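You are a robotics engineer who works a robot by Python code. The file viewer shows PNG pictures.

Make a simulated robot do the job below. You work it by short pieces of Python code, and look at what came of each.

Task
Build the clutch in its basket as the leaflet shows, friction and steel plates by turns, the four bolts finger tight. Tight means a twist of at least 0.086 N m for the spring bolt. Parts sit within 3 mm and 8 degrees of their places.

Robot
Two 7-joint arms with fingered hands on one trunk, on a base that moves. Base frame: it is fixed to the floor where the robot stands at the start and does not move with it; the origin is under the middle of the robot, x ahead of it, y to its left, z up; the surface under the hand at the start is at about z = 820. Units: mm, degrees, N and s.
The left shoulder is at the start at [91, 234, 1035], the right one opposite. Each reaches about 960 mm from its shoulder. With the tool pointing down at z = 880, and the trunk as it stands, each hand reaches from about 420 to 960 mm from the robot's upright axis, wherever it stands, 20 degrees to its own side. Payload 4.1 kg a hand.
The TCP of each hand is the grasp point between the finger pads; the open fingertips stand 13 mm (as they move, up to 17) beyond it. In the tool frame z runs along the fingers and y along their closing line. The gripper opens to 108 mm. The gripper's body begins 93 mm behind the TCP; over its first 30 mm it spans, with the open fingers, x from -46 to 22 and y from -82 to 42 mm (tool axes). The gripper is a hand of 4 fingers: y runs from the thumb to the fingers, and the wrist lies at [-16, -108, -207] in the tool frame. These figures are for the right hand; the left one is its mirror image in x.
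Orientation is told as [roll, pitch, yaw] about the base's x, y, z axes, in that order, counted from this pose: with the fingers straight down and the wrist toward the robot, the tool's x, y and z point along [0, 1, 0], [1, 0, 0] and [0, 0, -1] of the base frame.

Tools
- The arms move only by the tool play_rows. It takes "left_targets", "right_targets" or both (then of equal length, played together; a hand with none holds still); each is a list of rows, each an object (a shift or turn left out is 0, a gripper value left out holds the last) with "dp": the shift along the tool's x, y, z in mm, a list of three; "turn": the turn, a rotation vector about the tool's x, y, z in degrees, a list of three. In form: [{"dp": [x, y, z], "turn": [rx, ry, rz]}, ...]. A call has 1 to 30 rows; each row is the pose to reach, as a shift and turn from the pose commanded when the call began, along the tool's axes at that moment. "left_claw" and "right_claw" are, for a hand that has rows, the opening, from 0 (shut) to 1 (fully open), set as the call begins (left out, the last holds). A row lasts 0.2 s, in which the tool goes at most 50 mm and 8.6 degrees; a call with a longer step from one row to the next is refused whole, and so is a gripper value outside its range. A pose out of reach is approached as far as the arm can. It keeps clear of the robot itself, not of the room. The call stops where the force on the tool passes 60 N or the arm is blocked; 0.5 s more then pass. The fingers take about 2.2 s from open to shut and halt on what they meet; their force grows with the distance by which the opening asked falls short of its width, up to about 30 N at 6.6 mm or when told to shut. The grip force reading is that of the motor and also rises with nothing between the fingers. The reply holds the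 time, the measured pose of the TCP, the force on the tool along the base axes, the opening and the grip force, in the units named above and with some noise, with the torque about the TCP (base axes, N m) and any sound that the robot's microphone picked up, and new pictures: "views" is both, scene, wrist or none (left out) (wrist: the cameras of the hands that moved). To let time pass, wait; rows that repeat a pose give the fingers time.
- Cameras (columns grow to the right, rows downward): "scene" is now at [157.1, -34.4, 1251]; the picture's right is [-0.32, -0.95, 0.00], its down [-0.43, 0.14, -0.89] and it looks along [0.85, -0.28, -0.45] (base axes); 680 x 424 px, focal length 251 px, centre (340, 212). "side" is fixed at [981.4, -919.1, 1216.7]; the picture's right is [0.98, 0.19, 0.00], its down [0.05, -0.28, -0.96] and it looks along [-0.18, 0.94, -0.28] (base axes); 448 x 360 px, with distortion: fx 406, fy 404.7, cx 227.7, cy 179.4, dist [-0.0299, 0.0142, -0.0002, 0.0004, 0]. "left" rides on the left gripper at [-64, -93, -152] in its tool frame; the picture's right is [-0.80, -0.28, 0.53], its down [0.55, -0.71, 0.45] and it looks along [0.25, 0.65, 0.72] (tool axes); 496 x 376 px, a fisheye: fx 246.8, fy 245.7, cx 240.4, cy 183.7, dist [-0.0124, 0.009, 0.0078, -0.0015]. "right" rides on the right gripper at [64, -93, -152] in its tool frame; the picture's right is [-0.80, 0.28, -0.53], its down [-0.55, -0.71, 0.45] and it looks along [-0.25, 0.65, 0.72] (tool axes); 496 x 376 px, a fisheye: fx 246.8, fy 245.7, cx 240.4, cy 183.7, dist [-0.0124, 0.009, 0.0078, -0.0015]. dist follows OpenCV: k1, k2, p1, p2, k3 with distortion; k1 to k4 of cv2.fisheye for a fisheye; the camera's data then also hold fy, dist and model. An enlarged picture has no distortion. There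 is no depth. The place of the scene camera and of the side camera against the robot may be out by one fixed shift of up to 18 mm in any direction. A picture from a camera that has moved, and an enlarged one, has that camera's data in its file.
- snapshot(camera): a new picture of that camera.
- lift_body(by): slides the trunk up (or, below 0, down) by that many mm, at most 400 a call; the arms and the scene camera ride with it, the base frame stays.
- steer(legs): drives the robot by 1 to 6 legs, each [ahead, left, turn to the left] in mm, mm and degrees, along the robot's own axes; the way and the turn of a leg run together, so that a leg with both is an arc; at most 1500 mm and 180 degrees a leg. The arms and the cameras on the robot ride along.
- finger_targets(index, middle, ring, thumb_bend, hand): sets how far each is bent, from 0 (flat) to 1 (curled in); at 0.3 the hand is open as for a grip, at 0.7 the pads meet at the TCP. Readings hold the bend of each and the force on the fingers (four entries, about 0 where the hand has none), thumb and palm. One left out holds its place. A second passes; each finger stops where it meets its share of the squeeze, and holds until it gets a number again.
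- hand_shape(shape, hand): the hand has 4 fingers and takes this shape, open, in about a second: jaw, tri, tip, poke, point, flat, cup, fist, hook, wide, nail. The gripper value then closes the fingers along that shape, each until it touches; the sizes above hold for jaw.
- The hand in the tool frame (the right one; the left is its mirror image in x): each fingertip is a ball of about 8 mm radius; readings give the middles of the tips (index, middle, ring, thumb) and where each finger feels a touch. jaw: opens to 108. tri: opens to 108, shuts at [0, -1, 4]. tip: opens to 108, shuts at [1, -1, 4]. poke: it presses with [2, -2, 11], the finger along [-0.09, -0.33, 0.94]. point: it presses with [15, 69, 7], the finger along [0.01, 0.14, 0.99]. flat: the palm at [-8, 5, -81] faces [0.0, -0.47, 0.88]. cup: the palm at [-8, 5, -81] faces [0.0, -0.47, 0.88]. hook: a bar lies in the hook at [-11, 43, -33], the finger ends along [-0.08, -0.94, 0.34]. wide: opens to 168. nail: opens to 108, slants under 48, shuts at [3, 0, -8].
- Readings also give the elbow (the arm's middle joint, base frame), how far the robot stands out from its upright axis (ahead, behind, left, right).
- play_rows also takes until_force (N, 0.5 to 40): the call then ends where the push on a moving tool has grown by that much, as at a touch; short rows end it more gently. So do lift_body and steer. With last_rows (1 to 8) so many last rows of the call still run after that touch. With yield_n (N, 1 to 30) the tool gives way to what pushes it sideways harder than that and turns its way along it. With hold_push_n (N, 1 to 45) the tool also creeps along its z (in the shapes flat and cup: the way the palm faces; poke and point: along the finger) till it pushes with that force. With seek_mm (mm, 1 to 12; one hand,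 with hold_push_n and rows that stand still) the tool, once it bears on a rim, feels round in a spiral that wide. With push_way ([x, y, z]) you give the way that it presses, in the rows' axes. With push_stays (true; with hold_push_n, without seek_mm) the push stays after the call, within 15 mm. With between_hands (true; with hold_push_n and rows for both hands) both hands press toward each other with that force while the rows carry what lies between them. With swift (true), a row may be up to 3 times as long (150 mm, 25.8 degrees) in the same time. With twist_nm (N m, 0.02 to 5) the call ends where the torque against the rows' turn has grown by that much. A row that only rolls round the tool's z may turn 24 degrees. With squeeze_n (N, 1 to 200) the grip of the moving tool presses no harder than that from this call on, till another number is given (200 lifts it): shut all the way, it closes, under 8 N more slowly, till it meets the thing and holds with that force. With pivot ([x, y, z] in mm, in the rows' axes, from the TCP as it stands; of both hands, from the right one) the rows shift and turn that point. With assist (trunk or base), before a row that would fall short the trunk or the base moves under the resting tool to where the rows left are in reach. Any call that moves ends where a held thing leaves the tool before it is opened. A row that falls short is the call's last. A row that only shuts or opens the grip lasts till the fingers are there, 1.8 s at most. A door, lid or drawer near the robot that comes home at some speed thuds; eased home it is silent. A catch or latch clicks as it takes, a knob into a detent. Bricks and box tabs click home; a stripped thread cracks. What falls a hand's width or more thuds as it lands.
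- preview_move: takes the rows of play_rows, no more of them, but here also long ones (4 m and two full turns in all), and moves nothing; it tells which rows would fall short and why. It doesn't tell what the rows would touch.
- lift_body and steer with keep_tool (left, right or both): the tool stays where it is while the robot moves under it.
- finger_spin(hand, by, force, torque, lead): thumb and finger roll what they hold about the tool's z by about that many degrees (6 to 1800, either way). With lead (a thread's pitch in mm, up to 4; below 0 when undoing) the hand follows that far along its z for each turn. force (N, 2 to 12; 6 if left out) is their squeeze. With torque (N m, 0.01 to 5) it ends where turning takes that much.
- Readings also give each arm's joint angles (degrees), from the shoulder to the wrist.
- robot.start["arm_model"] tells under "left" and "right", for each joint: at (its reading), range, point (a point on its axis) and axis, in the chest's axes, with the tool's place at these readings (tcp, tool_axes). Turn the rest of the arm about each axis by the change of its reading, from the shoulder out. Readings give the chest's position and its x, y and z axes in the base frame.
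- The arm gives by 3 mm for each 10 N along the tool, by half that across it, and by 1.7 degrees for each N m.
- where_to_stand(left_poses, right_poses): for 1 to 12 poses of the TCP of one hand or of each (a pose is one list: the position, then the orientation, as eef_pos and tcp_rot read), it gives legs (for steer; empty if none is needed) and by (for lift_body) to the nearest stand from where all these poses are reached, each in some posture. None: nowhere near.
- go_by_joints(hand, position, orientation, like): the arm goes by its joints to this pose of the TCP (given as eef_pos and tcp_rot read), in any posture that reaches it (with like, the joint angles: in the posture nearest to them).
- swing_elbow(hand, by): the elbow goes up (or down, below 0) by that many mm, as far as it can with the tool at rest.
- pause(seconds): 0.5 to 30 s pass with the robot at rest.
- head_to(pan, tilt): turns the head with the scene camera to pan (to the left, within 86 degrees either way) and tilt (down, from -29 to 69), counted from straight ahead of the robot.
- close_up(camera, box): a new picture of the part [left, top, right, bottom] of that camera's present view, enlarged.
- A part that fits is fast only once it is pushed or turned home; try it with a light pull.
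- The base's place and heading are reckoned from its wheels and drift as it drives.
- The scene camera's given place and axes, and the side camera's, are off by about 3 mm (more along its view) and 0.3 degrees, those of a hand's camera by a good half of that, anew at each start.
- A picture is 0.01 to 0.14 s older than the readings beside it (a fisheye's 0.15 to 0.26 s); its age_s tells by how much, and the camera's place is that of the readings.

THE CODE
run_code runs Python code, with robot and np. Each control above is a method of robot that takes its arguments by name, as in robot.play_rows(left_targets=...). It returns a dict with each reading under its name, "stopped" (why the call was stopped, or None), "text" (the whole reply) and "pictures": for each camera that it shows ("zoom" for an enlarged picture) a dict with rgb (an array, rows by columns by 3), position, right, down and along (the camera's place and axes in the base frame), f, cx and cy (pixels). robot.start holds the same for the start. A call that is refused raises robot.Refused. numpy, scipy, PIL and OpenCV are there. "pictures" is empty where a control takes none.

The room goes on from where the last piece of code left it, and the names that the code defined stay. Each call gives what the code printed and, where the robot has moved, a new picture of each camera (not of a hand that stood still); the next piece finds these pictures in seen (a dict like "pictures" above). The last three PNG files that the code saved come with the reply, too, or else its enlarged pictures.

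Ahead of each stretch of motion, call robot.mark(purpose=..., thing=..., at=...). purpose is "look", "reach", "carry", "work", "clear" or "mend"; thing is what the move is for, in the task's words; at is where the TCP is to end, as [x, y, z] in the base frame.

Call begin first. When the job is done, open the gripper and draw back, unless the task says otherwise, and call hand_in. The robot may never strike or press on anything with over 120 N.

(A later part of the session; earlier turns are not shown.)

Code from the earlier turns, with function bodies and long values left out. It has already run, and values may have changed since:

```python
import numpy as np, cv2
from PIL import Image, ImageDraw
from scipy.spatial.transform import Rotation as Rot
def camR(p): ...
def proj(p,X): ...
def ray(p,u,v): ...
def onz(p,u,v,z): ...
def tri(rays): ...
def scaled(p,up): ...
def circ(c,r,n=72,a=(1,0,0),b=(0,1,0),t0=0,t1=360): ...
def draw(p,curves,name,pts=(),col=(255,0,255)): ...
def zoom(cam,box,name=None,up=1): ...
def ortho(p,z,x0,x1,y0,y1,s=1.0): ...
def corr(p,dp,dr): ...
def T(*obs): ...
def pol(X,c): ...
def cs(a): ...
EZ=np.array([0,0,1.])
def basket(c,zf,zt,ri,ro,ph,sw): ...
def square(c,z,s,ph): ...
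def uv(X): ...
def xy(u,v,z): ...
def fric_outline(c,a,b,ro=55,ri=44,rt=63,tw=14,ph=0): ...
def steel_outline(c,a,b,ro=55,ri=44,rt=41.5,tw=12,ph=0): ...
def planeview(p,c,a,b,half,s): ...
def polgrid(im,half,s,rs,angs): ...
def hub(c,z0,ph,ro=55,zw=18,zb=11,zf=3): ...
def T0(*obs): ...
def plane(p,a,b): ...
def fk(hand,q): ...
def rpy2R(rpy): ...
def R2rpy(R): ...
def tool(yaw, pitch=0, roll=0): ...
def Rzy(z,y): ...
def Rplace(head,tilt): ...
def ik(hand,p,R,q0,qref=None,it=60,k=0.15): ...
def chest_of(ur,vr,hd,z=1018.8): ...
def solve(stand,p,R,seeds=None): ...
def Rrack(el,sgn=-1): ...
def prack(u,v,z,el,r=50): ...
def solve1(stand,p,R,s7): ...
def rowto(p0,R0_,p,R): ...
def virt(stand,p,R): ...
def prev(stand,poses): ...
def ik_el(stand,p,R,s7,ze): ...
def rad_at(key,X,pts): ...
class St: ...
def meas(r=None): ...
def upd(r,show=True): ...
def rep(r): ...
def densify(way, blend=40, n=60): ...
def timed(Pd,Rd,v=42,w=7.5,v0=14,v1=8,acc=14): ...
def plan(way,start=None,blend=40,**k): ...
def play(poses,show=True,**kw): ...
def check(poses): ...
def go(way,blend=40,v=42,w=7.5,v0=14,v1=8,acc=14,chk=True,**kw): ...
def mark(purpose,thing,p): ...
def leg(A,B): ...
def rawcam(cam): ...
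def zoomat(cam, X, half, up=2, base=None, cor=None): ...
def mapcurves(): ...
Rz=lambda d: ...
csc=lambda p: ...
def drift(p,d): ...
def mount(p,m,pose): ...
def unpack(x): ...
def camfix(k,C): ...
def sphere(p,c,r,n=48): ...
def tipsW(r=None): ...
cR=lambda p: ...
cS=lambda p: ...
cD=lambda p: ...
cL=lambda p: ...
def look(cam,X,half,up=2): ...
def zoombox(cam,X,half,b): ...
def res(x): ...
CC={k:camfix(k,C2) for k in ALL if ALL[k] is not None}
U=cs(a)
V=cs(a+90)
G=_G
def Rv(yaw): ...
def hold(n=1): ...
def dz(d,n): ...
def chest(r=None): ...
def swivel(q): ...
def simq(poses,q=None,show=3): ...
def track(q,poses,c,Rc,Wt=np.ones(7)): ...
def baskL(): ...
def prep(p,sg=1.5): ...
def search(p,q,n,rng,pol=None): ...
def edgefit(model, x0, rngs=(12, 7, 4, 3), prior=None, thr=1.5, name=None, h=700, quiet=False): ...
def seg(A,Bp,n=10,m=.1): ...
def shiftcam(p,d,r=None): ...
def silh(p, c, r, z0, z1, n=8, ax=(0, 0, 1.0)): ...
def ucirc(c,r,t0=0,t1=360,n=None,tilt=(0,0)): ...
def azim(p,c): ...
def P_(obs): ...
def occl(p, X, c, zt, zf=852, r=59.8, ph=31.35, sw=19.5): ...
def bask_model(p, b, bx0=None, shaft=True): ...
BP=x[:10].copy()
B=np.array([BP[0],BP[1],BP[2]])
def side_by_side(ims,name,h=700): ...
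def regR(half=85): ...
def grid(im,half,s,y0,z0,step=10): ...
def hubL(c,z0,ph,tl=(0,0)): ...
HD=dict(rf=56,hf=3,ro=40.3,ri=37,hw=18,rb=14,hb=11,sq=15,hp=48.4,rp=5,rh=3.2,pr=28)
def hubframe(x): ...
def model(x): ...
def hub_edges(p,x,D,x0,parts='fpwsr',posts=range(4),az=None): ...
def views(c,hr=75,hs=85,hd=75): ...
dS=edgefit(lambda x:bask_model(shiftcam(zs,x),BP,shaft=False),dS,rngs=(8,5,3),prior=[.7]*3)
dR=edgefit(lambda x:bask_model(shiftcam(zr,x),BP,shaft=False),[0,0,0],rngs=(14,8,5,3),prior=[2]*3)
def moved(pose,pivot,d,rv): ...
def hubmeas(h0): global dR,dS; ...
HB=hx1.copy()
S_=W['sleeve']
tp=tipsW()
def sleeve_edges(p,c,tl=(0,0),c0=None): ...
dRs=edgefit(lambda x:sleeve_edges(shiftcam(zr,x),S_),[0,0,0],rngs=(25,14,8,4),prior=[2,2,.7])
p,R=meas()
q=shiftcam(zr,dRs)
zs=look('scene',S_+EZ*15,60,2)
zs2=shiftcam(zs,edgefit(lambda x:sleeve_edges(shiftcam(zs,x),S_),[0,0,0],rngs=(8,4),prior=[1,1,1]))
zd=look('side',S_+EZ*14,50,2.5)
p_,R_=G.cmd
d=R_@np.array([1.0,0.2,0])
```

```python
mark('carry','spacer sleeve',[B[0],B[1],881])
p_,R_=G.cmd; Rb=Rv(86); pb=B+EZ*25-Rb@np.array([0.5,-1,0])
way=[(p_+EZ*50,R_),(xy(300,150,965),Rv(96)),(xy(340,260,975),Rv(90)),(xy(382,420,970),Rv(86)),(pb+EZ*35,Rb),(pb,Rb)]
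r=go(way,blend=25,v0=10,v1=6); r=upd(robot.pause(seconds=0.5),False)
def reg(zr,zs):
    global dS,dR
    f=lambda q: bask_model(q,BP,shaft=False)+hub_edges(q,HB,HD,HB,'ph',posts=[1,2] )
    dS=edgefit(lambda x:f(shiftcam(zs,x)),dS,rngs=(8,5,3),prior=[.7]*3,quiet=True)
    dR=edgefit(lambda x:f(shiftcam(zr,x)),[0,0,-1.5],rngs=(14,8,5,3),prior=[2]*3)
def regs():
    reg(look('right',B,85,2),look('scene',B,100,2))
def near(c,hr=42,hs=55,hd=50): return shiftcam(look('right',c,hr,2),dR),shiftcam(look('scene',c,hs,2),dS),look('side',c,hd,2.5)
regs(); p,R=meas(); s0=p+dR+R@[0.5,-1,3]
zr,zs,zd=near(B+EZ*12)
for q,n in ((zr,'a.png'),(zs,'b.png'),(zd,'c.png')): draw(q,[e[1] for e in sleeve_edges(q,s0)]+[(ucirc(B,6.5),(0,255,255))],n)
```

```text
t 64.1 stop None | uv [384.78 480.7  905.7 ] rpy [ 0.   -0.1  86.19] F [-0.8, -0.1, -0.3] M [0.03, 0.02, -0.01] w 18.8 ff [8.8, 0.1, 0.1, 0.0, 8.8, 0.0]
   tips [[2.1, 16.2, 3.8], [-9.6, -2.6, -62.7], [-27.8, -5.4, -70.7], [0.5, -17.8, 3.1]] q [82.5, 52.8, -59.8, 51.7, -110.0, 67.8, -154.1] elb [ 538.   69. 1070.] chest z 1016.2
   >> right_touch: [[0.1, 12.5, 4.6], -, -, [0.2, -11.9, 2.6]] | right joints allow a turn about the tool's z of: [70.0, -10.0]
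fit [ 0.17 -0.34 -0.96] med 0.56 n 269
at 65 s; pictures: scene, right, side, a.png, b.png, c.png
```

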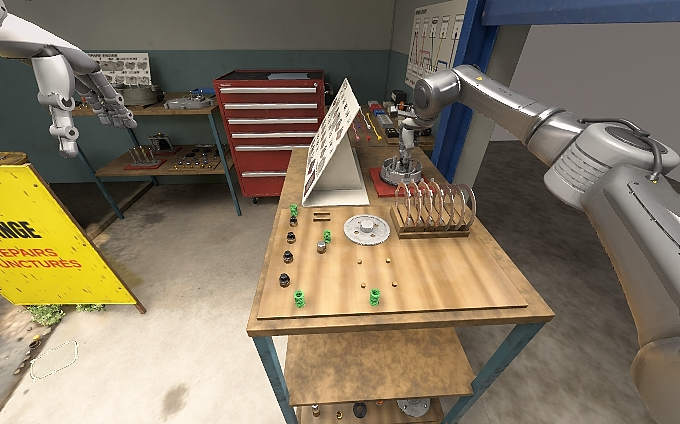

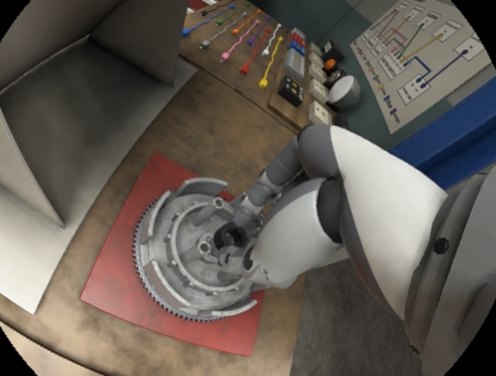

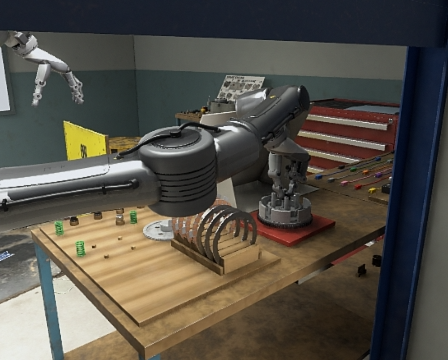

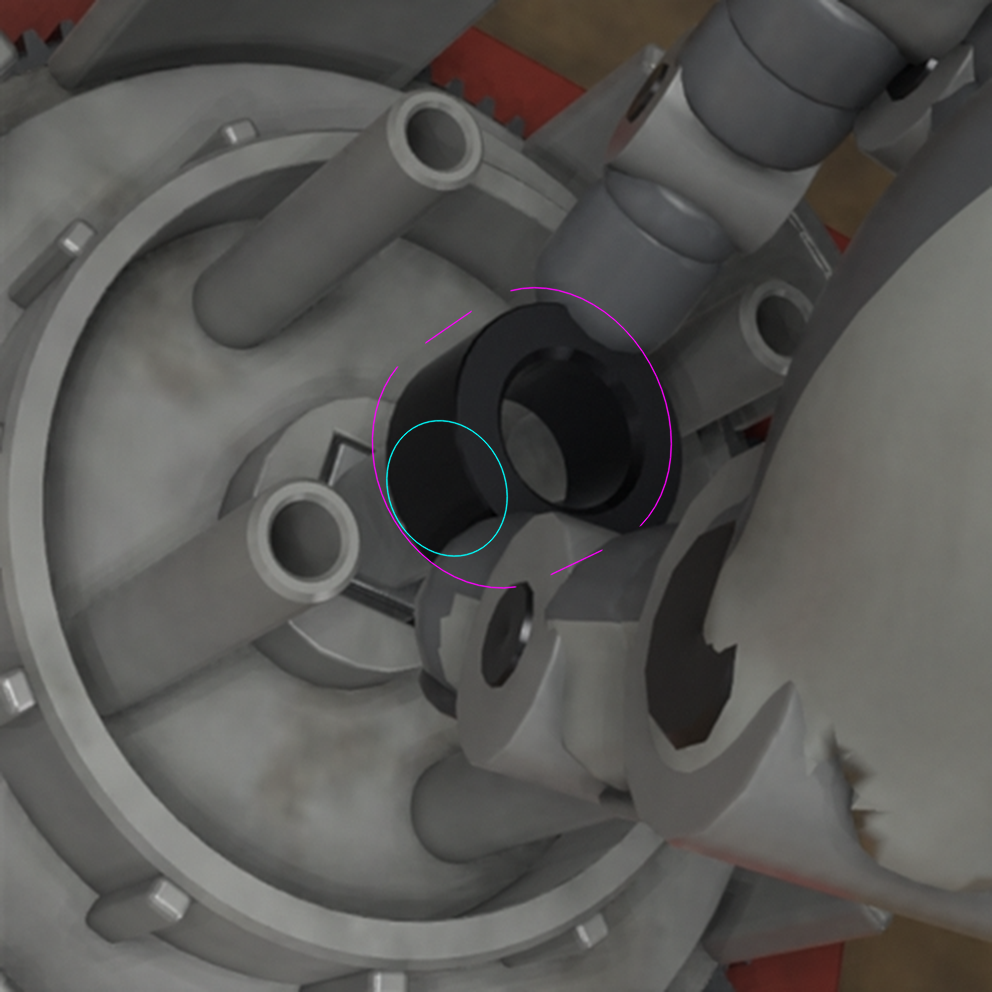

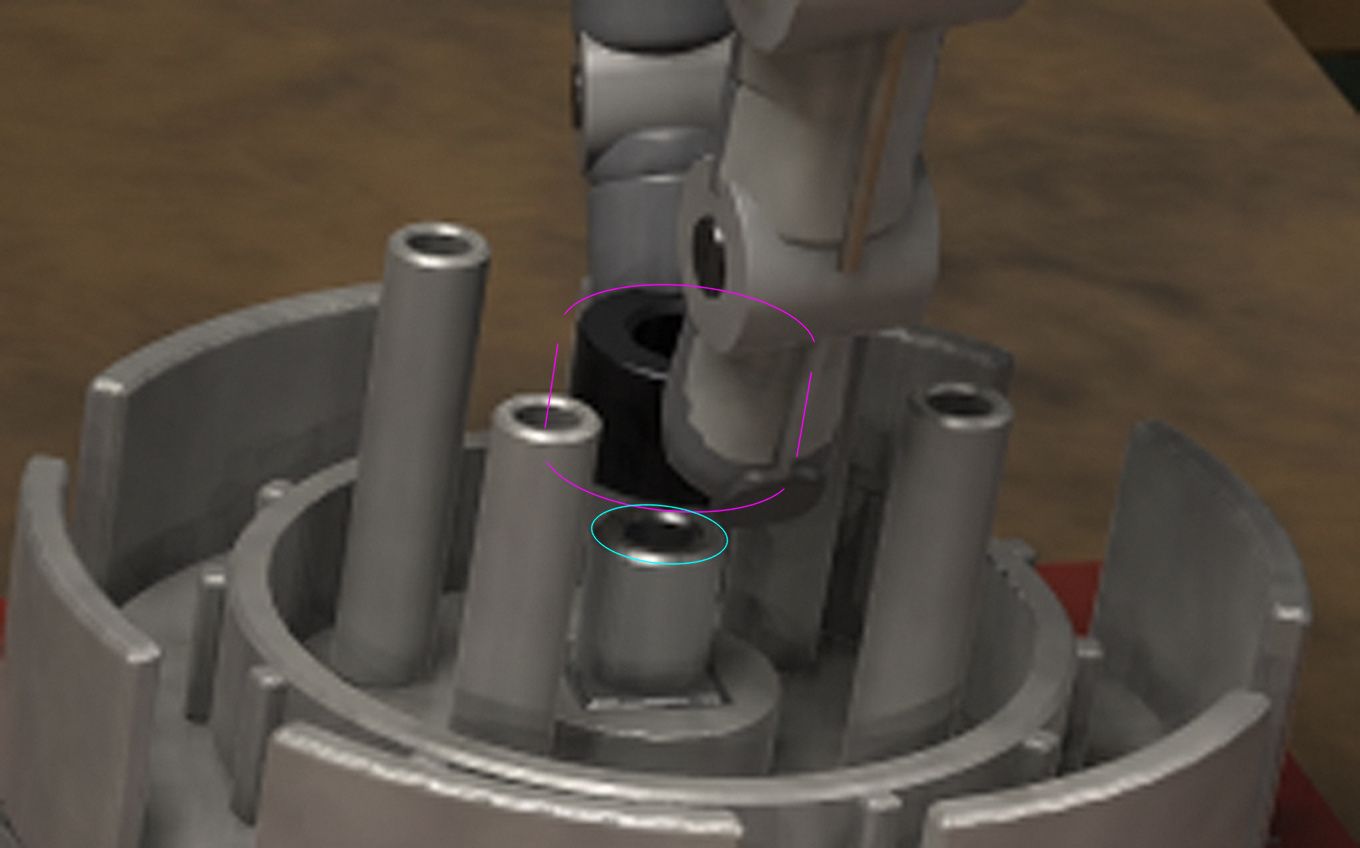

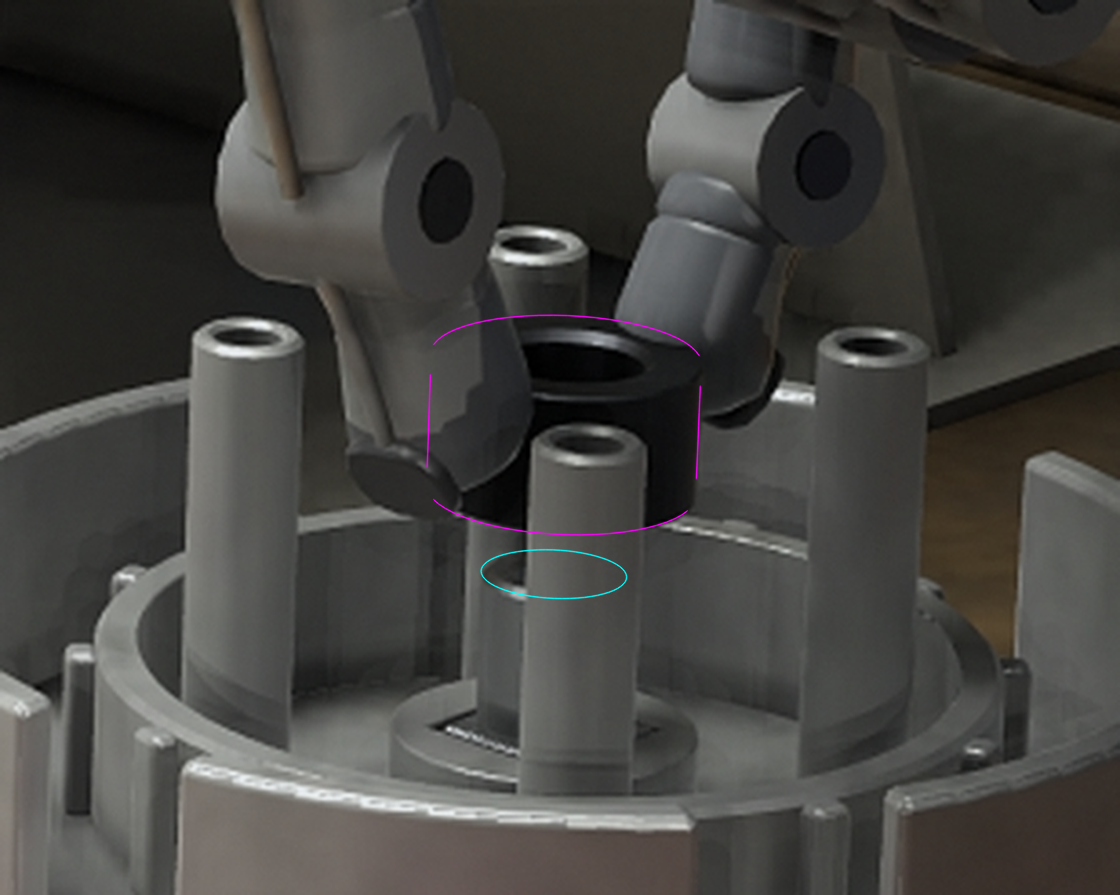

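```python
def model(x):
    c=x[:3]; tl=x[3:5]; n=Rot.from_rotvec(np.radians(tl[0]*U+tl[1]*V)).apply(EZ); r_=x[5]
    return [(zr,ucirc(c,r_,105,135,8,tilt=tl)),(zr,ucirc(c,r_,-25,35,12,tilt=tl)),(zr,ucirc(c-n*12.3,r_,150,235,18,tilt=tl)),(zr,silh(zr,c,r_,-12,-1,10,n)[1]),(zr,silh(zr,c,r_,-12,-1,10,n)[0]),
     (zs,ucirc(c,r_,110,165,10,tilt=tl)),(zs,silh(zs,c,r_,-6,-1,8,n)[1]),(zs,silh(zs,c,r_,-6,-1,8,n)[0]),(zs,ucirc(c-n*12.3,r_,205,250,10,tilt=tl)),
     (zd,silh(zd,c,r_,-12,-4,10,n)[0]),(zd,ucirc(c-n*12.3,r_,-10,25,8,tilt=tl)),(zd,ucirc(c-n*12.3,r_,-95,-70,6,tilt=tl)),(zd,ucirc(c,r_,115,145,6,tilt=tl))]
x=edgefit(model,np.r_[s0+1.3*U-.5*V-EZ*.5,0,0,11.9],rngs=(12,8,4,3),prior=[3,3,3,3,3,.3],name='a.png'); 
n=Rot.from_rotvec(np.radians(x[3]*U+x[4]*V)).apply(EZ); sb=x[:3]-n*12.3; print('bottom rel',uv(sb)-uv(B))
```

```text
fit [947.92   8.97 901.91  -0.13   0.88  11.86] med 0.43 n 119
bottom rel [ 1.04 -0.35  8.56]
at 65 s; pictures: a.png
```

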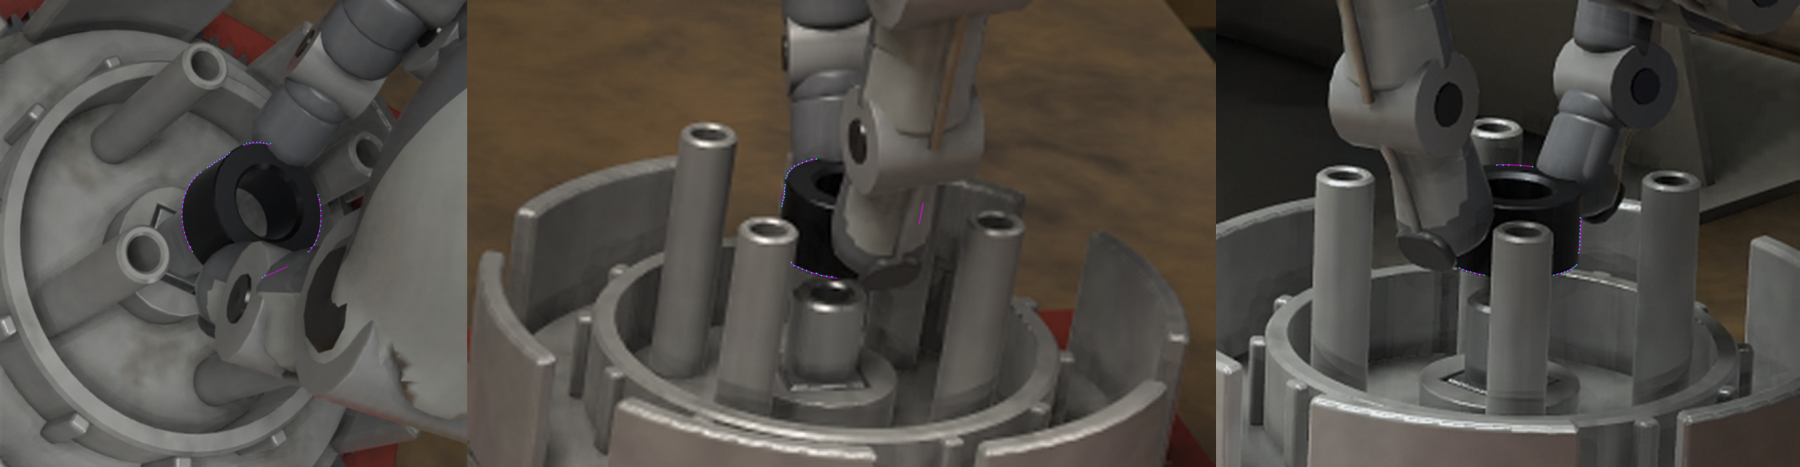

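```python
c0=G.cmd; m0=meas(); d=-1.4*U+0.8*V
poses=[(c0[0]+d*f-EZ*h,c0[1]) for f,h in ((.7,2),(1,4.5),(1,7),(1,9),(1,11.5),(1,15),(1,18.5),(1,21.5),(1,23.5))]
r=play(poses,until_force=4); print(uv(meas()[0])-uv(m0[0]))
zr,zs,zd=near(B); side_by_side([zs['rgb'],zd['rgb']],'a.png')
```

```text
t 66.7 stop None | uv [383.57 481.8  882.4 ] rpy [ 0.   -0.1  86.09] F [-0.3, -0.8, 1.1] M [0.0, -0.01, 0.0] w 18.8 ff [8.6, 0.0, 0.1, 0.1, 9.8, 0.0]
   tips [[1.4, 16.5, 4.8], [-9.6, -2.6, -62.7], [-27.8, -5.4, -70.7], [-0.8, -18.4, 2.4]] q [80.8, 52.3, -60.3, 52.1, -110.6, 65.9, -153.1] elb [ 540.   71. 1058.] chest z 1016.2
   >> right_touch: [[1.1, 11.9, 4.2], -, -, [0.0, -12.4, 3.4]] | right joints allow a turn about the tool's z of: [70.0, -10.0]
[ -0.92   1.06 -23.  ]
at 67 s; pictures: scene, right, side, a.png
```

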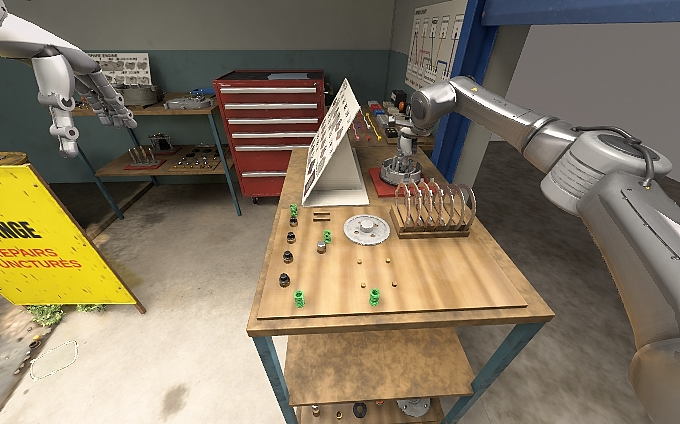

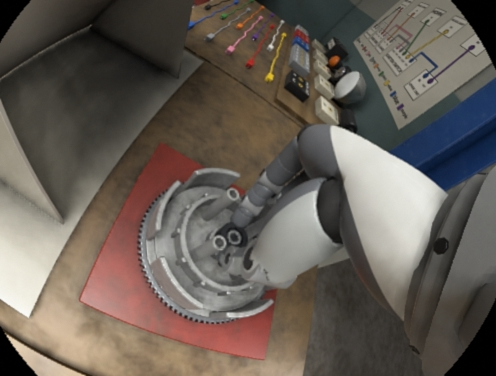

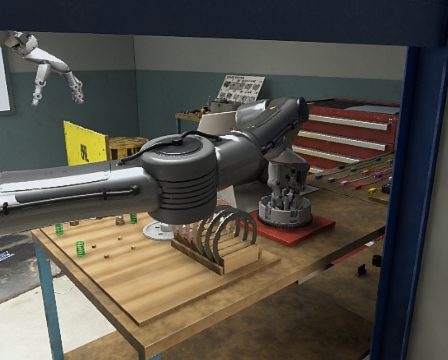

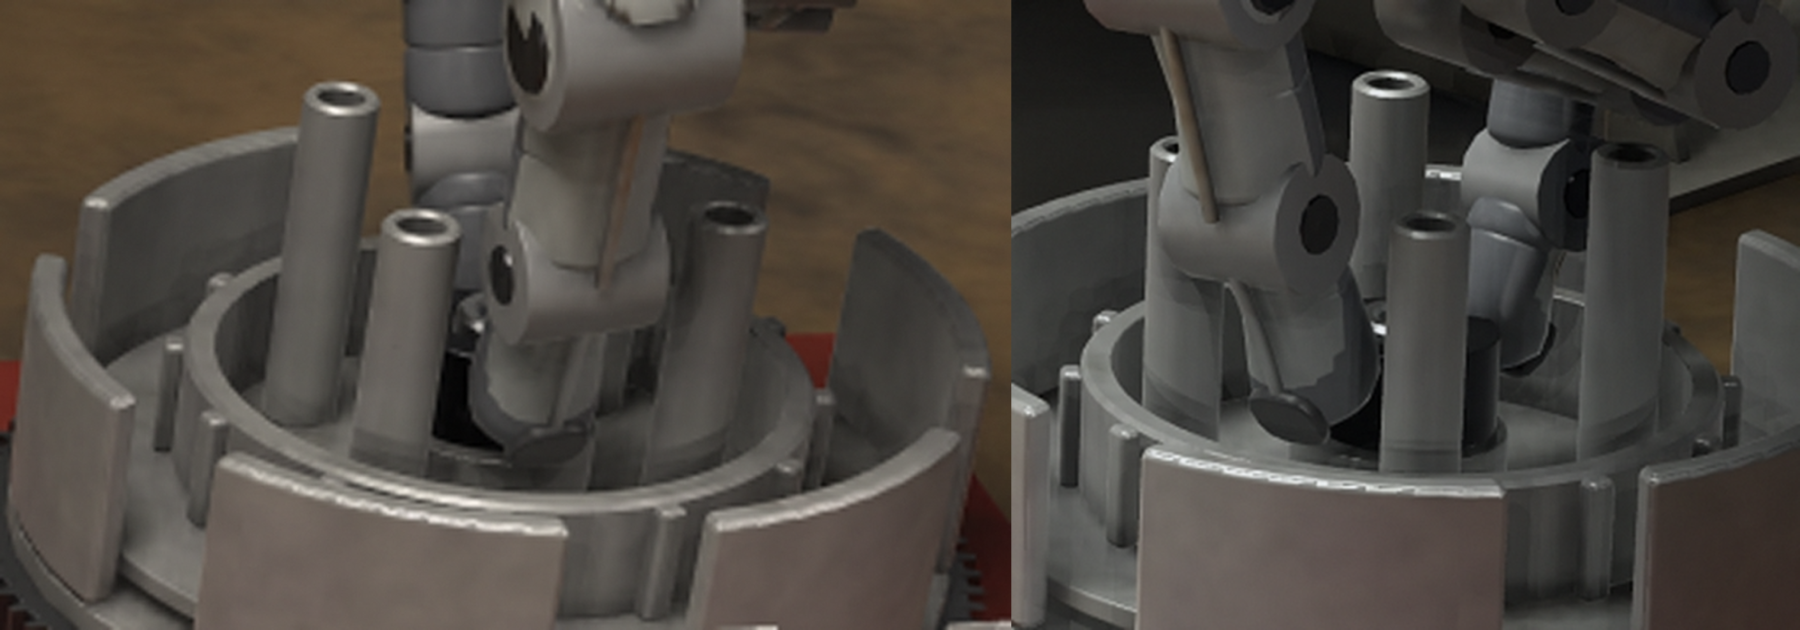

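```python
zs=look('scene',xy(396,250,900),130,2)
dSr=edgefit(lambda x:bask_model(shiftcam(zs,x),BP,shaft=False),dS,rngs=(6,3),prior=[.5]*3)
RK=shiftcam(zs,dSr)
def plateframe(x):
    # x: u,v,z, lean (about V), yaw (about Z), phase
    R=Rot.from_rotvec(np.radians(x[3]*V+x[4]*EZ)).as_matrix(); n=R@U; e1=R@(-V); e2=R@EZ
    t=np.radians(x[5]); return xy(*x[:3]),np.cos(t)*e1+np.sin(t)*e2,-np.sin(t)*e1+np.cos(t)*e2,n
FD=dict(ro=55.2,ri=44,t=3,rt=63,tw=13.5); SD=dict(ro=55.2,ri=44,t=1.6,rt=41.2,tw=10)
def ring_edges(p,fr,fr0,D,arcs_o,arcs_i,tabs=(),step=4):
    c,e1,e2,n=fr; c0,f1,f2,n0=fr0; out=[]; v=p['position']-c0; s=np.sign(v@n0)
    for rr_,arcs,sg in ((D['ro'],arcs_o,1),(D['ri'],arcs_i,-1)):
        for t0,t1 in arcs:
            k=max(1,int(round((t1-t0)/15)))
            for j in range(k):
                u0=t0+(t1-t0)*j/k; u1=t0+(t1-t0)*(j+1)/k; m=np.radians((u0+u1)/2); e=np.cos(m)*f1+np.sin(m)*f2
                face=(v-e*50)@e*sg>0     # edge face seen: outline is on the far face
                out.append((p,circ(c+n*D['t']/2*(-s if face else s),rr_,4,e1,e2,u0+1,u1-1)))
    for k in tabs:
        t=np.radians(60*k); e=np.cos(t)*e1+np.sin(t)*e2; g=-np.sin(t)*e1+np.cos(t)*e2; e0=np.cos(t)*f1+np.sin(t)*f2; g0=-np.sin(t)*f1+np.cos(t)*f2
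        vv=v-e0*D['rt']; sg=1 if D['rt']>50 else -1; rb=D['ro'] if sg>0 else D['ri']
        o=lambda d: n*D['t']/2*(-s if vv@d>0 else s)
        out.append((p,seg(c+e*D['rt']-g*D['tw']/2+o(e0*sg),c+e*D['rt']+g*D['tw']/2+o(e0*sg),6)))
        if sg>0:
            for w_ in (1,-1): out.append((p,seg(c+e*(rb+1)+w_*g*D['tw']/2+o(w_*g0),c+e*D['rt']+w_*g*D['tw']/2+o(w_*g0),5)))
    return out
Fx=[np.array([324.4+24*k,252.1,888.7,0,0,0]) for k in range(4)]; Sx=[np.array([420.4+24*k,244.8,885,0,0,22.5]) for k in range(3)]
def allc(q): return sum([[e[1] for e in ring_edges(q,plateframe(x),plateframe(x),FD,[(-20,200)],[(-20,200)],range(4))] for x in Fx],[])+sum([[e[1] for e in ring_edges(q,plateframe(x),plateframe(x),SD,[(-50,200)],[(-50,200)],[-1,0,1,2,3])] for x in Sx],[])
draw(RK,allc(RK),'a.png'); draw(CC['r_rack'],allc(CC['r_rack']),'b.png'); draw(CC['d_rack'],allc(CC['d_rack']),'c.png');
```

```text
fit [ 0.06 -0.11 -0.59] med 0.4 n 94
at 67 s; pictures: a.png, b.png, c.png
```

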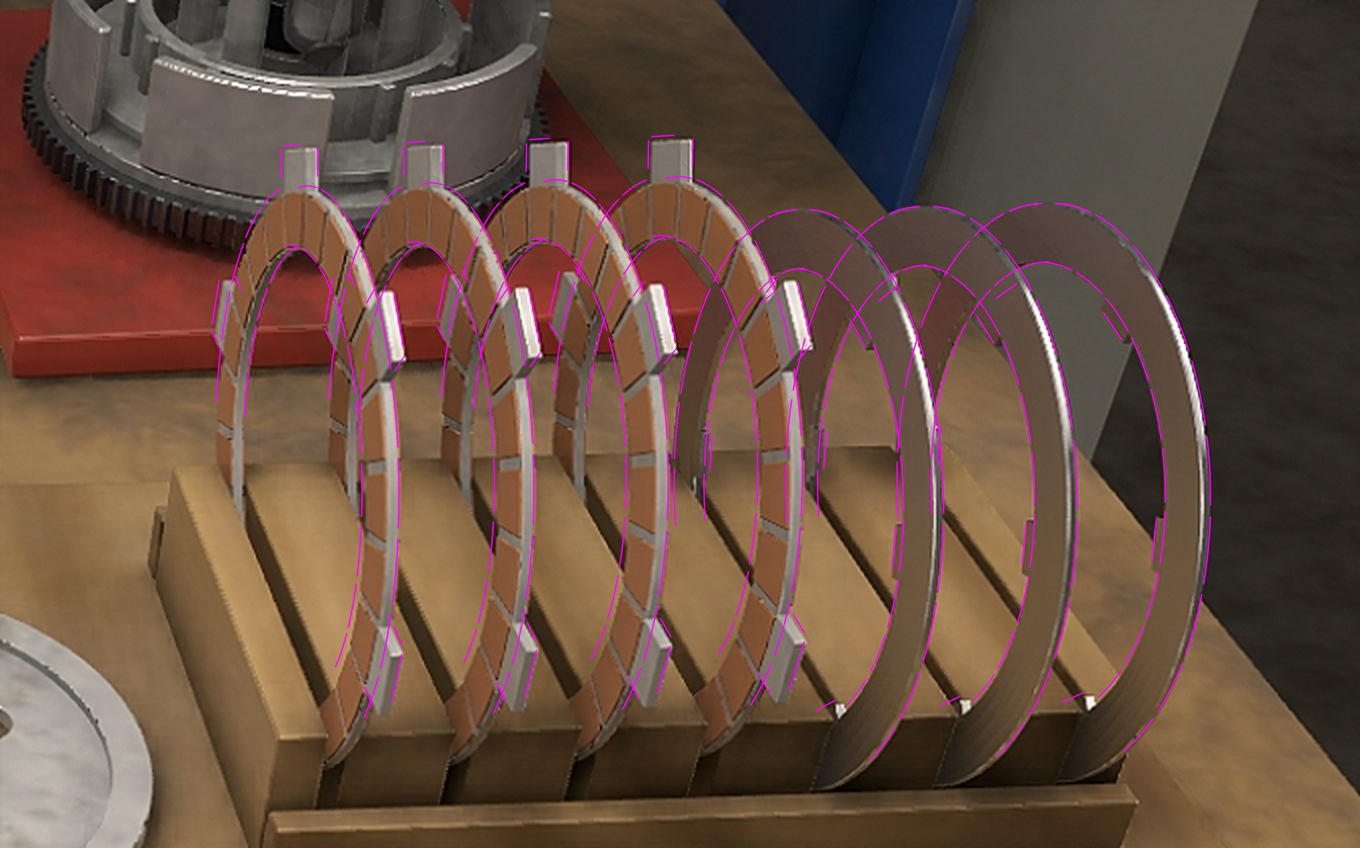

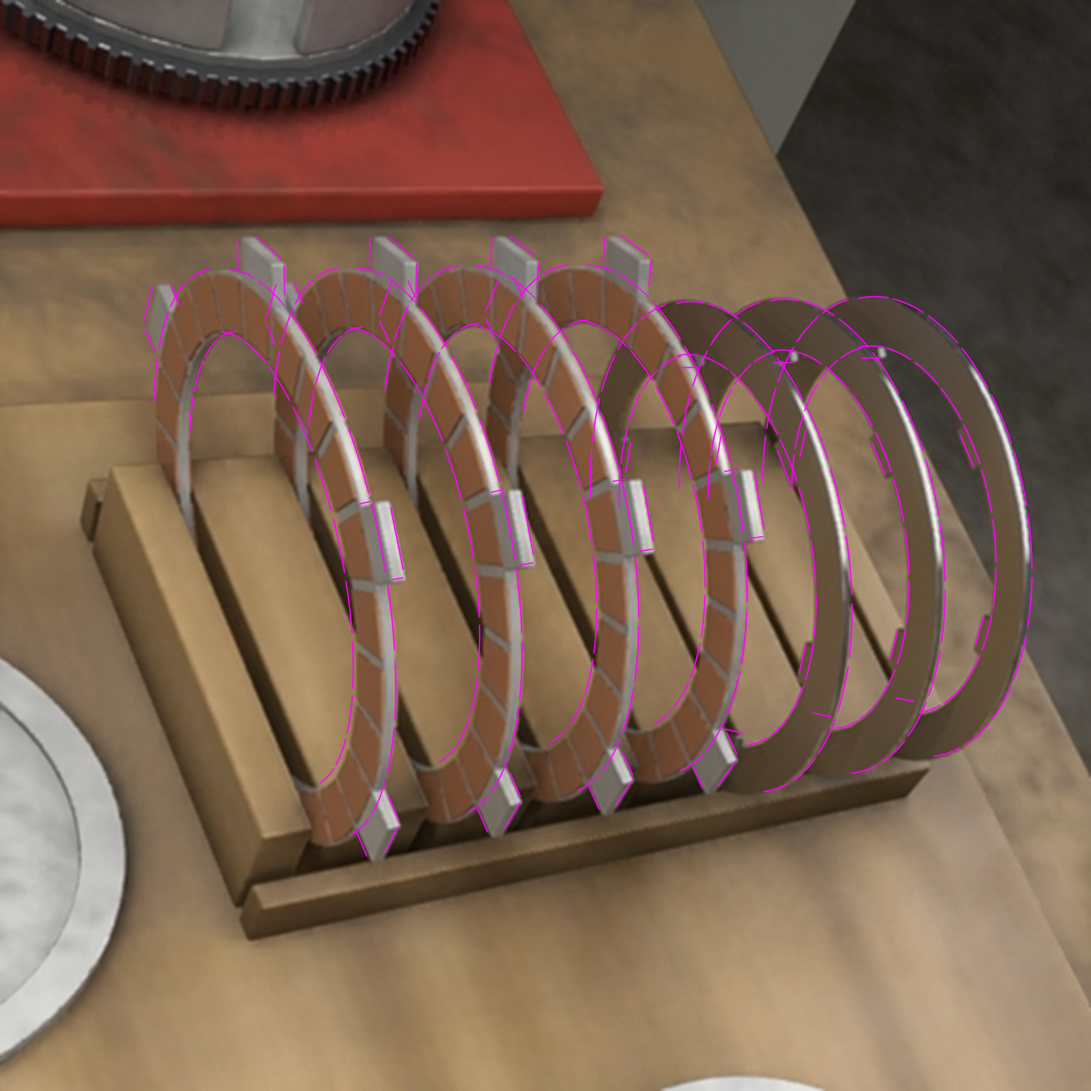

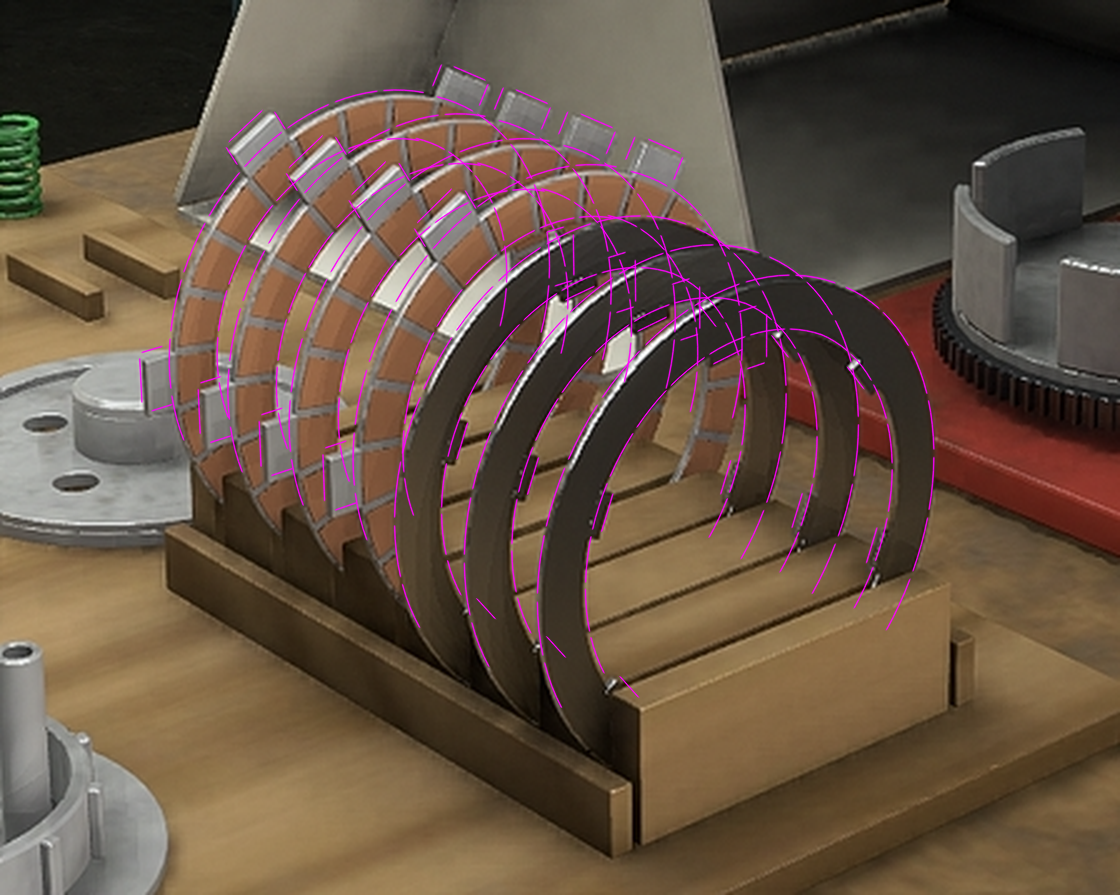

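```python
kk=['ro','ri','t','rt','tw']
def model(x):
    D=dict(zip(kk,x[6:])); out=[]
    for k in range(4):
        fr=plateframe(x[:6]+[24*k,0,0,0,0,0]); f0=plateframe(Fx[k])
        out+=ring_edges(RK,fr,f0,D,[(8,52),(68,112)]+([(128,170)] if k==0 else []),[(10,130)],[0,1,2])+ring_edges(CC['r_rack'],fr,f0,D,[(8,52),(68,112)]+([(128,170)] if k==0 else []),[(10,140)],[0,1,2])
        out+=ring_edges(CC['d_rack'],fr,f0,D,[(8,52),(68,112)],[(0,60)],[0,1,2])
        if k==0: out+=ring_edges(CC['s_rack'],fr,f0,D,[(8,52),(68,112),(128,172)],[(-20,200)],[0,1,2,3])
    return out
x=edgefit(model,np.r_[Fx[0],[FD[k] for k in kk]],rngs=(7,4,3)); FD=dict(zip(kk,x[6:])); Fx=[x[:6]+[24*k,0,0,0,0,0] for k in range(4)]
def model(x):
    D=dict(zip(kk,x[6:])); out=[]
    for k in range(3):
        fr=plateframe(x[:6]+[24*k,0,0,0,0,0]); f0=plateframe(Sx[k])
        out+=ring_edges(RK,fr,f0,D,[(-30,125)],[(-25,12),(33,72)],[0,1])+ring_edges(CC['r_rack'],fr,f0,D,[(-10,125)],[(-10,12),(33,72),(93,125)],[0,1])
        out+=ring_edges(CC['d_st'],fr,f0,D,[(-30,90)]+([(90,200)] if k==2 else []),[(-25,12),(33,72)]+([(93,132),(153,190)] if k==2 else []),[0,1]+([2,3] if k==2 else []))
    return out
def ring_edges_abs(*A,**K): pass
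# arcs above are counted from the plate's own phase, so shift them
_re=ring_edges
def model(x):
    D=dict(zip(kk,x[6:])); out=[]; sh=lambda L:[(u-22.5,w-22.5) for u,w in L]
    for k in range(3):
        fr=plateframe(x[:6]+[24*k,0,0,0,0,0]); f0=plateframe(Sx[k])
        out+=ring_edges(RK,fr,f0,D,sh([(-30,125)]),sh([(-25,12),(33,72)]),[0,1])+ring_edges(CC['r_rack'],fr,f0,D,sh([(-10,125)]),sh([(-10,12),(33,72),(93,125)]),[0,1])
        out+=ring_edges(CC['d_st'],fr,f0,D,sh([(-30,90)]+([(90,200)] if k==2 else [])),sh([(-25,12),(33,72)]+([(93,132),(153,190)] if k==2 else [])),[0,1]+([2,3] if k==2 else []))
    return out
x=edgefit(model,np.r_[Sx[0],[SD[k] for k in kk]],rngs=(7,4,3),prior=[2,2,2,2,2,.3,1,1,1,1,.3]); SD=dict(zip(kk,x[6:])); Sx=[x[:6]+[24*k,0,0,0,0,0] for k in range(3)]
zr=shiftcam(look('right',B-EZ*5,62,3),dR)
dR=dR+edgefit(lambda x:bask_model(shiftcam(zr,x),BP,shaft=False)+hub_edges(shiftcam(zr,x),HB,HD,HB,'ph',posts=[1,2]),[0,0,0],rngs=(14,8,5,3),prior=[2]*3)
zr=shiftcam(look('right',B-EZ*5,62,3),dR)
im=planeview(zr,[HB[0],HB[1],HB[2]+HD['hw']],U,V,50,12); Image.fromarray(polgrid(im,50,12,[37,40.7,43,44],np.arange(12)*30+16.7)).save('a.png')
im=planeview(CC['d_st'],plateframe(Sx[2])[0],-V,EZ,60,9); Image.fromarray(polgrid(im,60,9,[SD['rt'],SD['ri'],SD['ro']],np.arange(6)*60+22.5)).save('b.png')
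```

```text
fit [324.93 252.26 887.28   0.17  -0.01   0.11  55.48  44.55   2.44  63.24  13.45] med 0.47 n 1527
fit [420.25 244.89 884.01   0.22   0.03  22.51  55.61  44.43   1.4   41.6   10.  ] med 0.45 n 790
fit [ 0.8  -0.61  0.78] med 0.62 n 145
at 67 s; pictures: a.png, b.png
```

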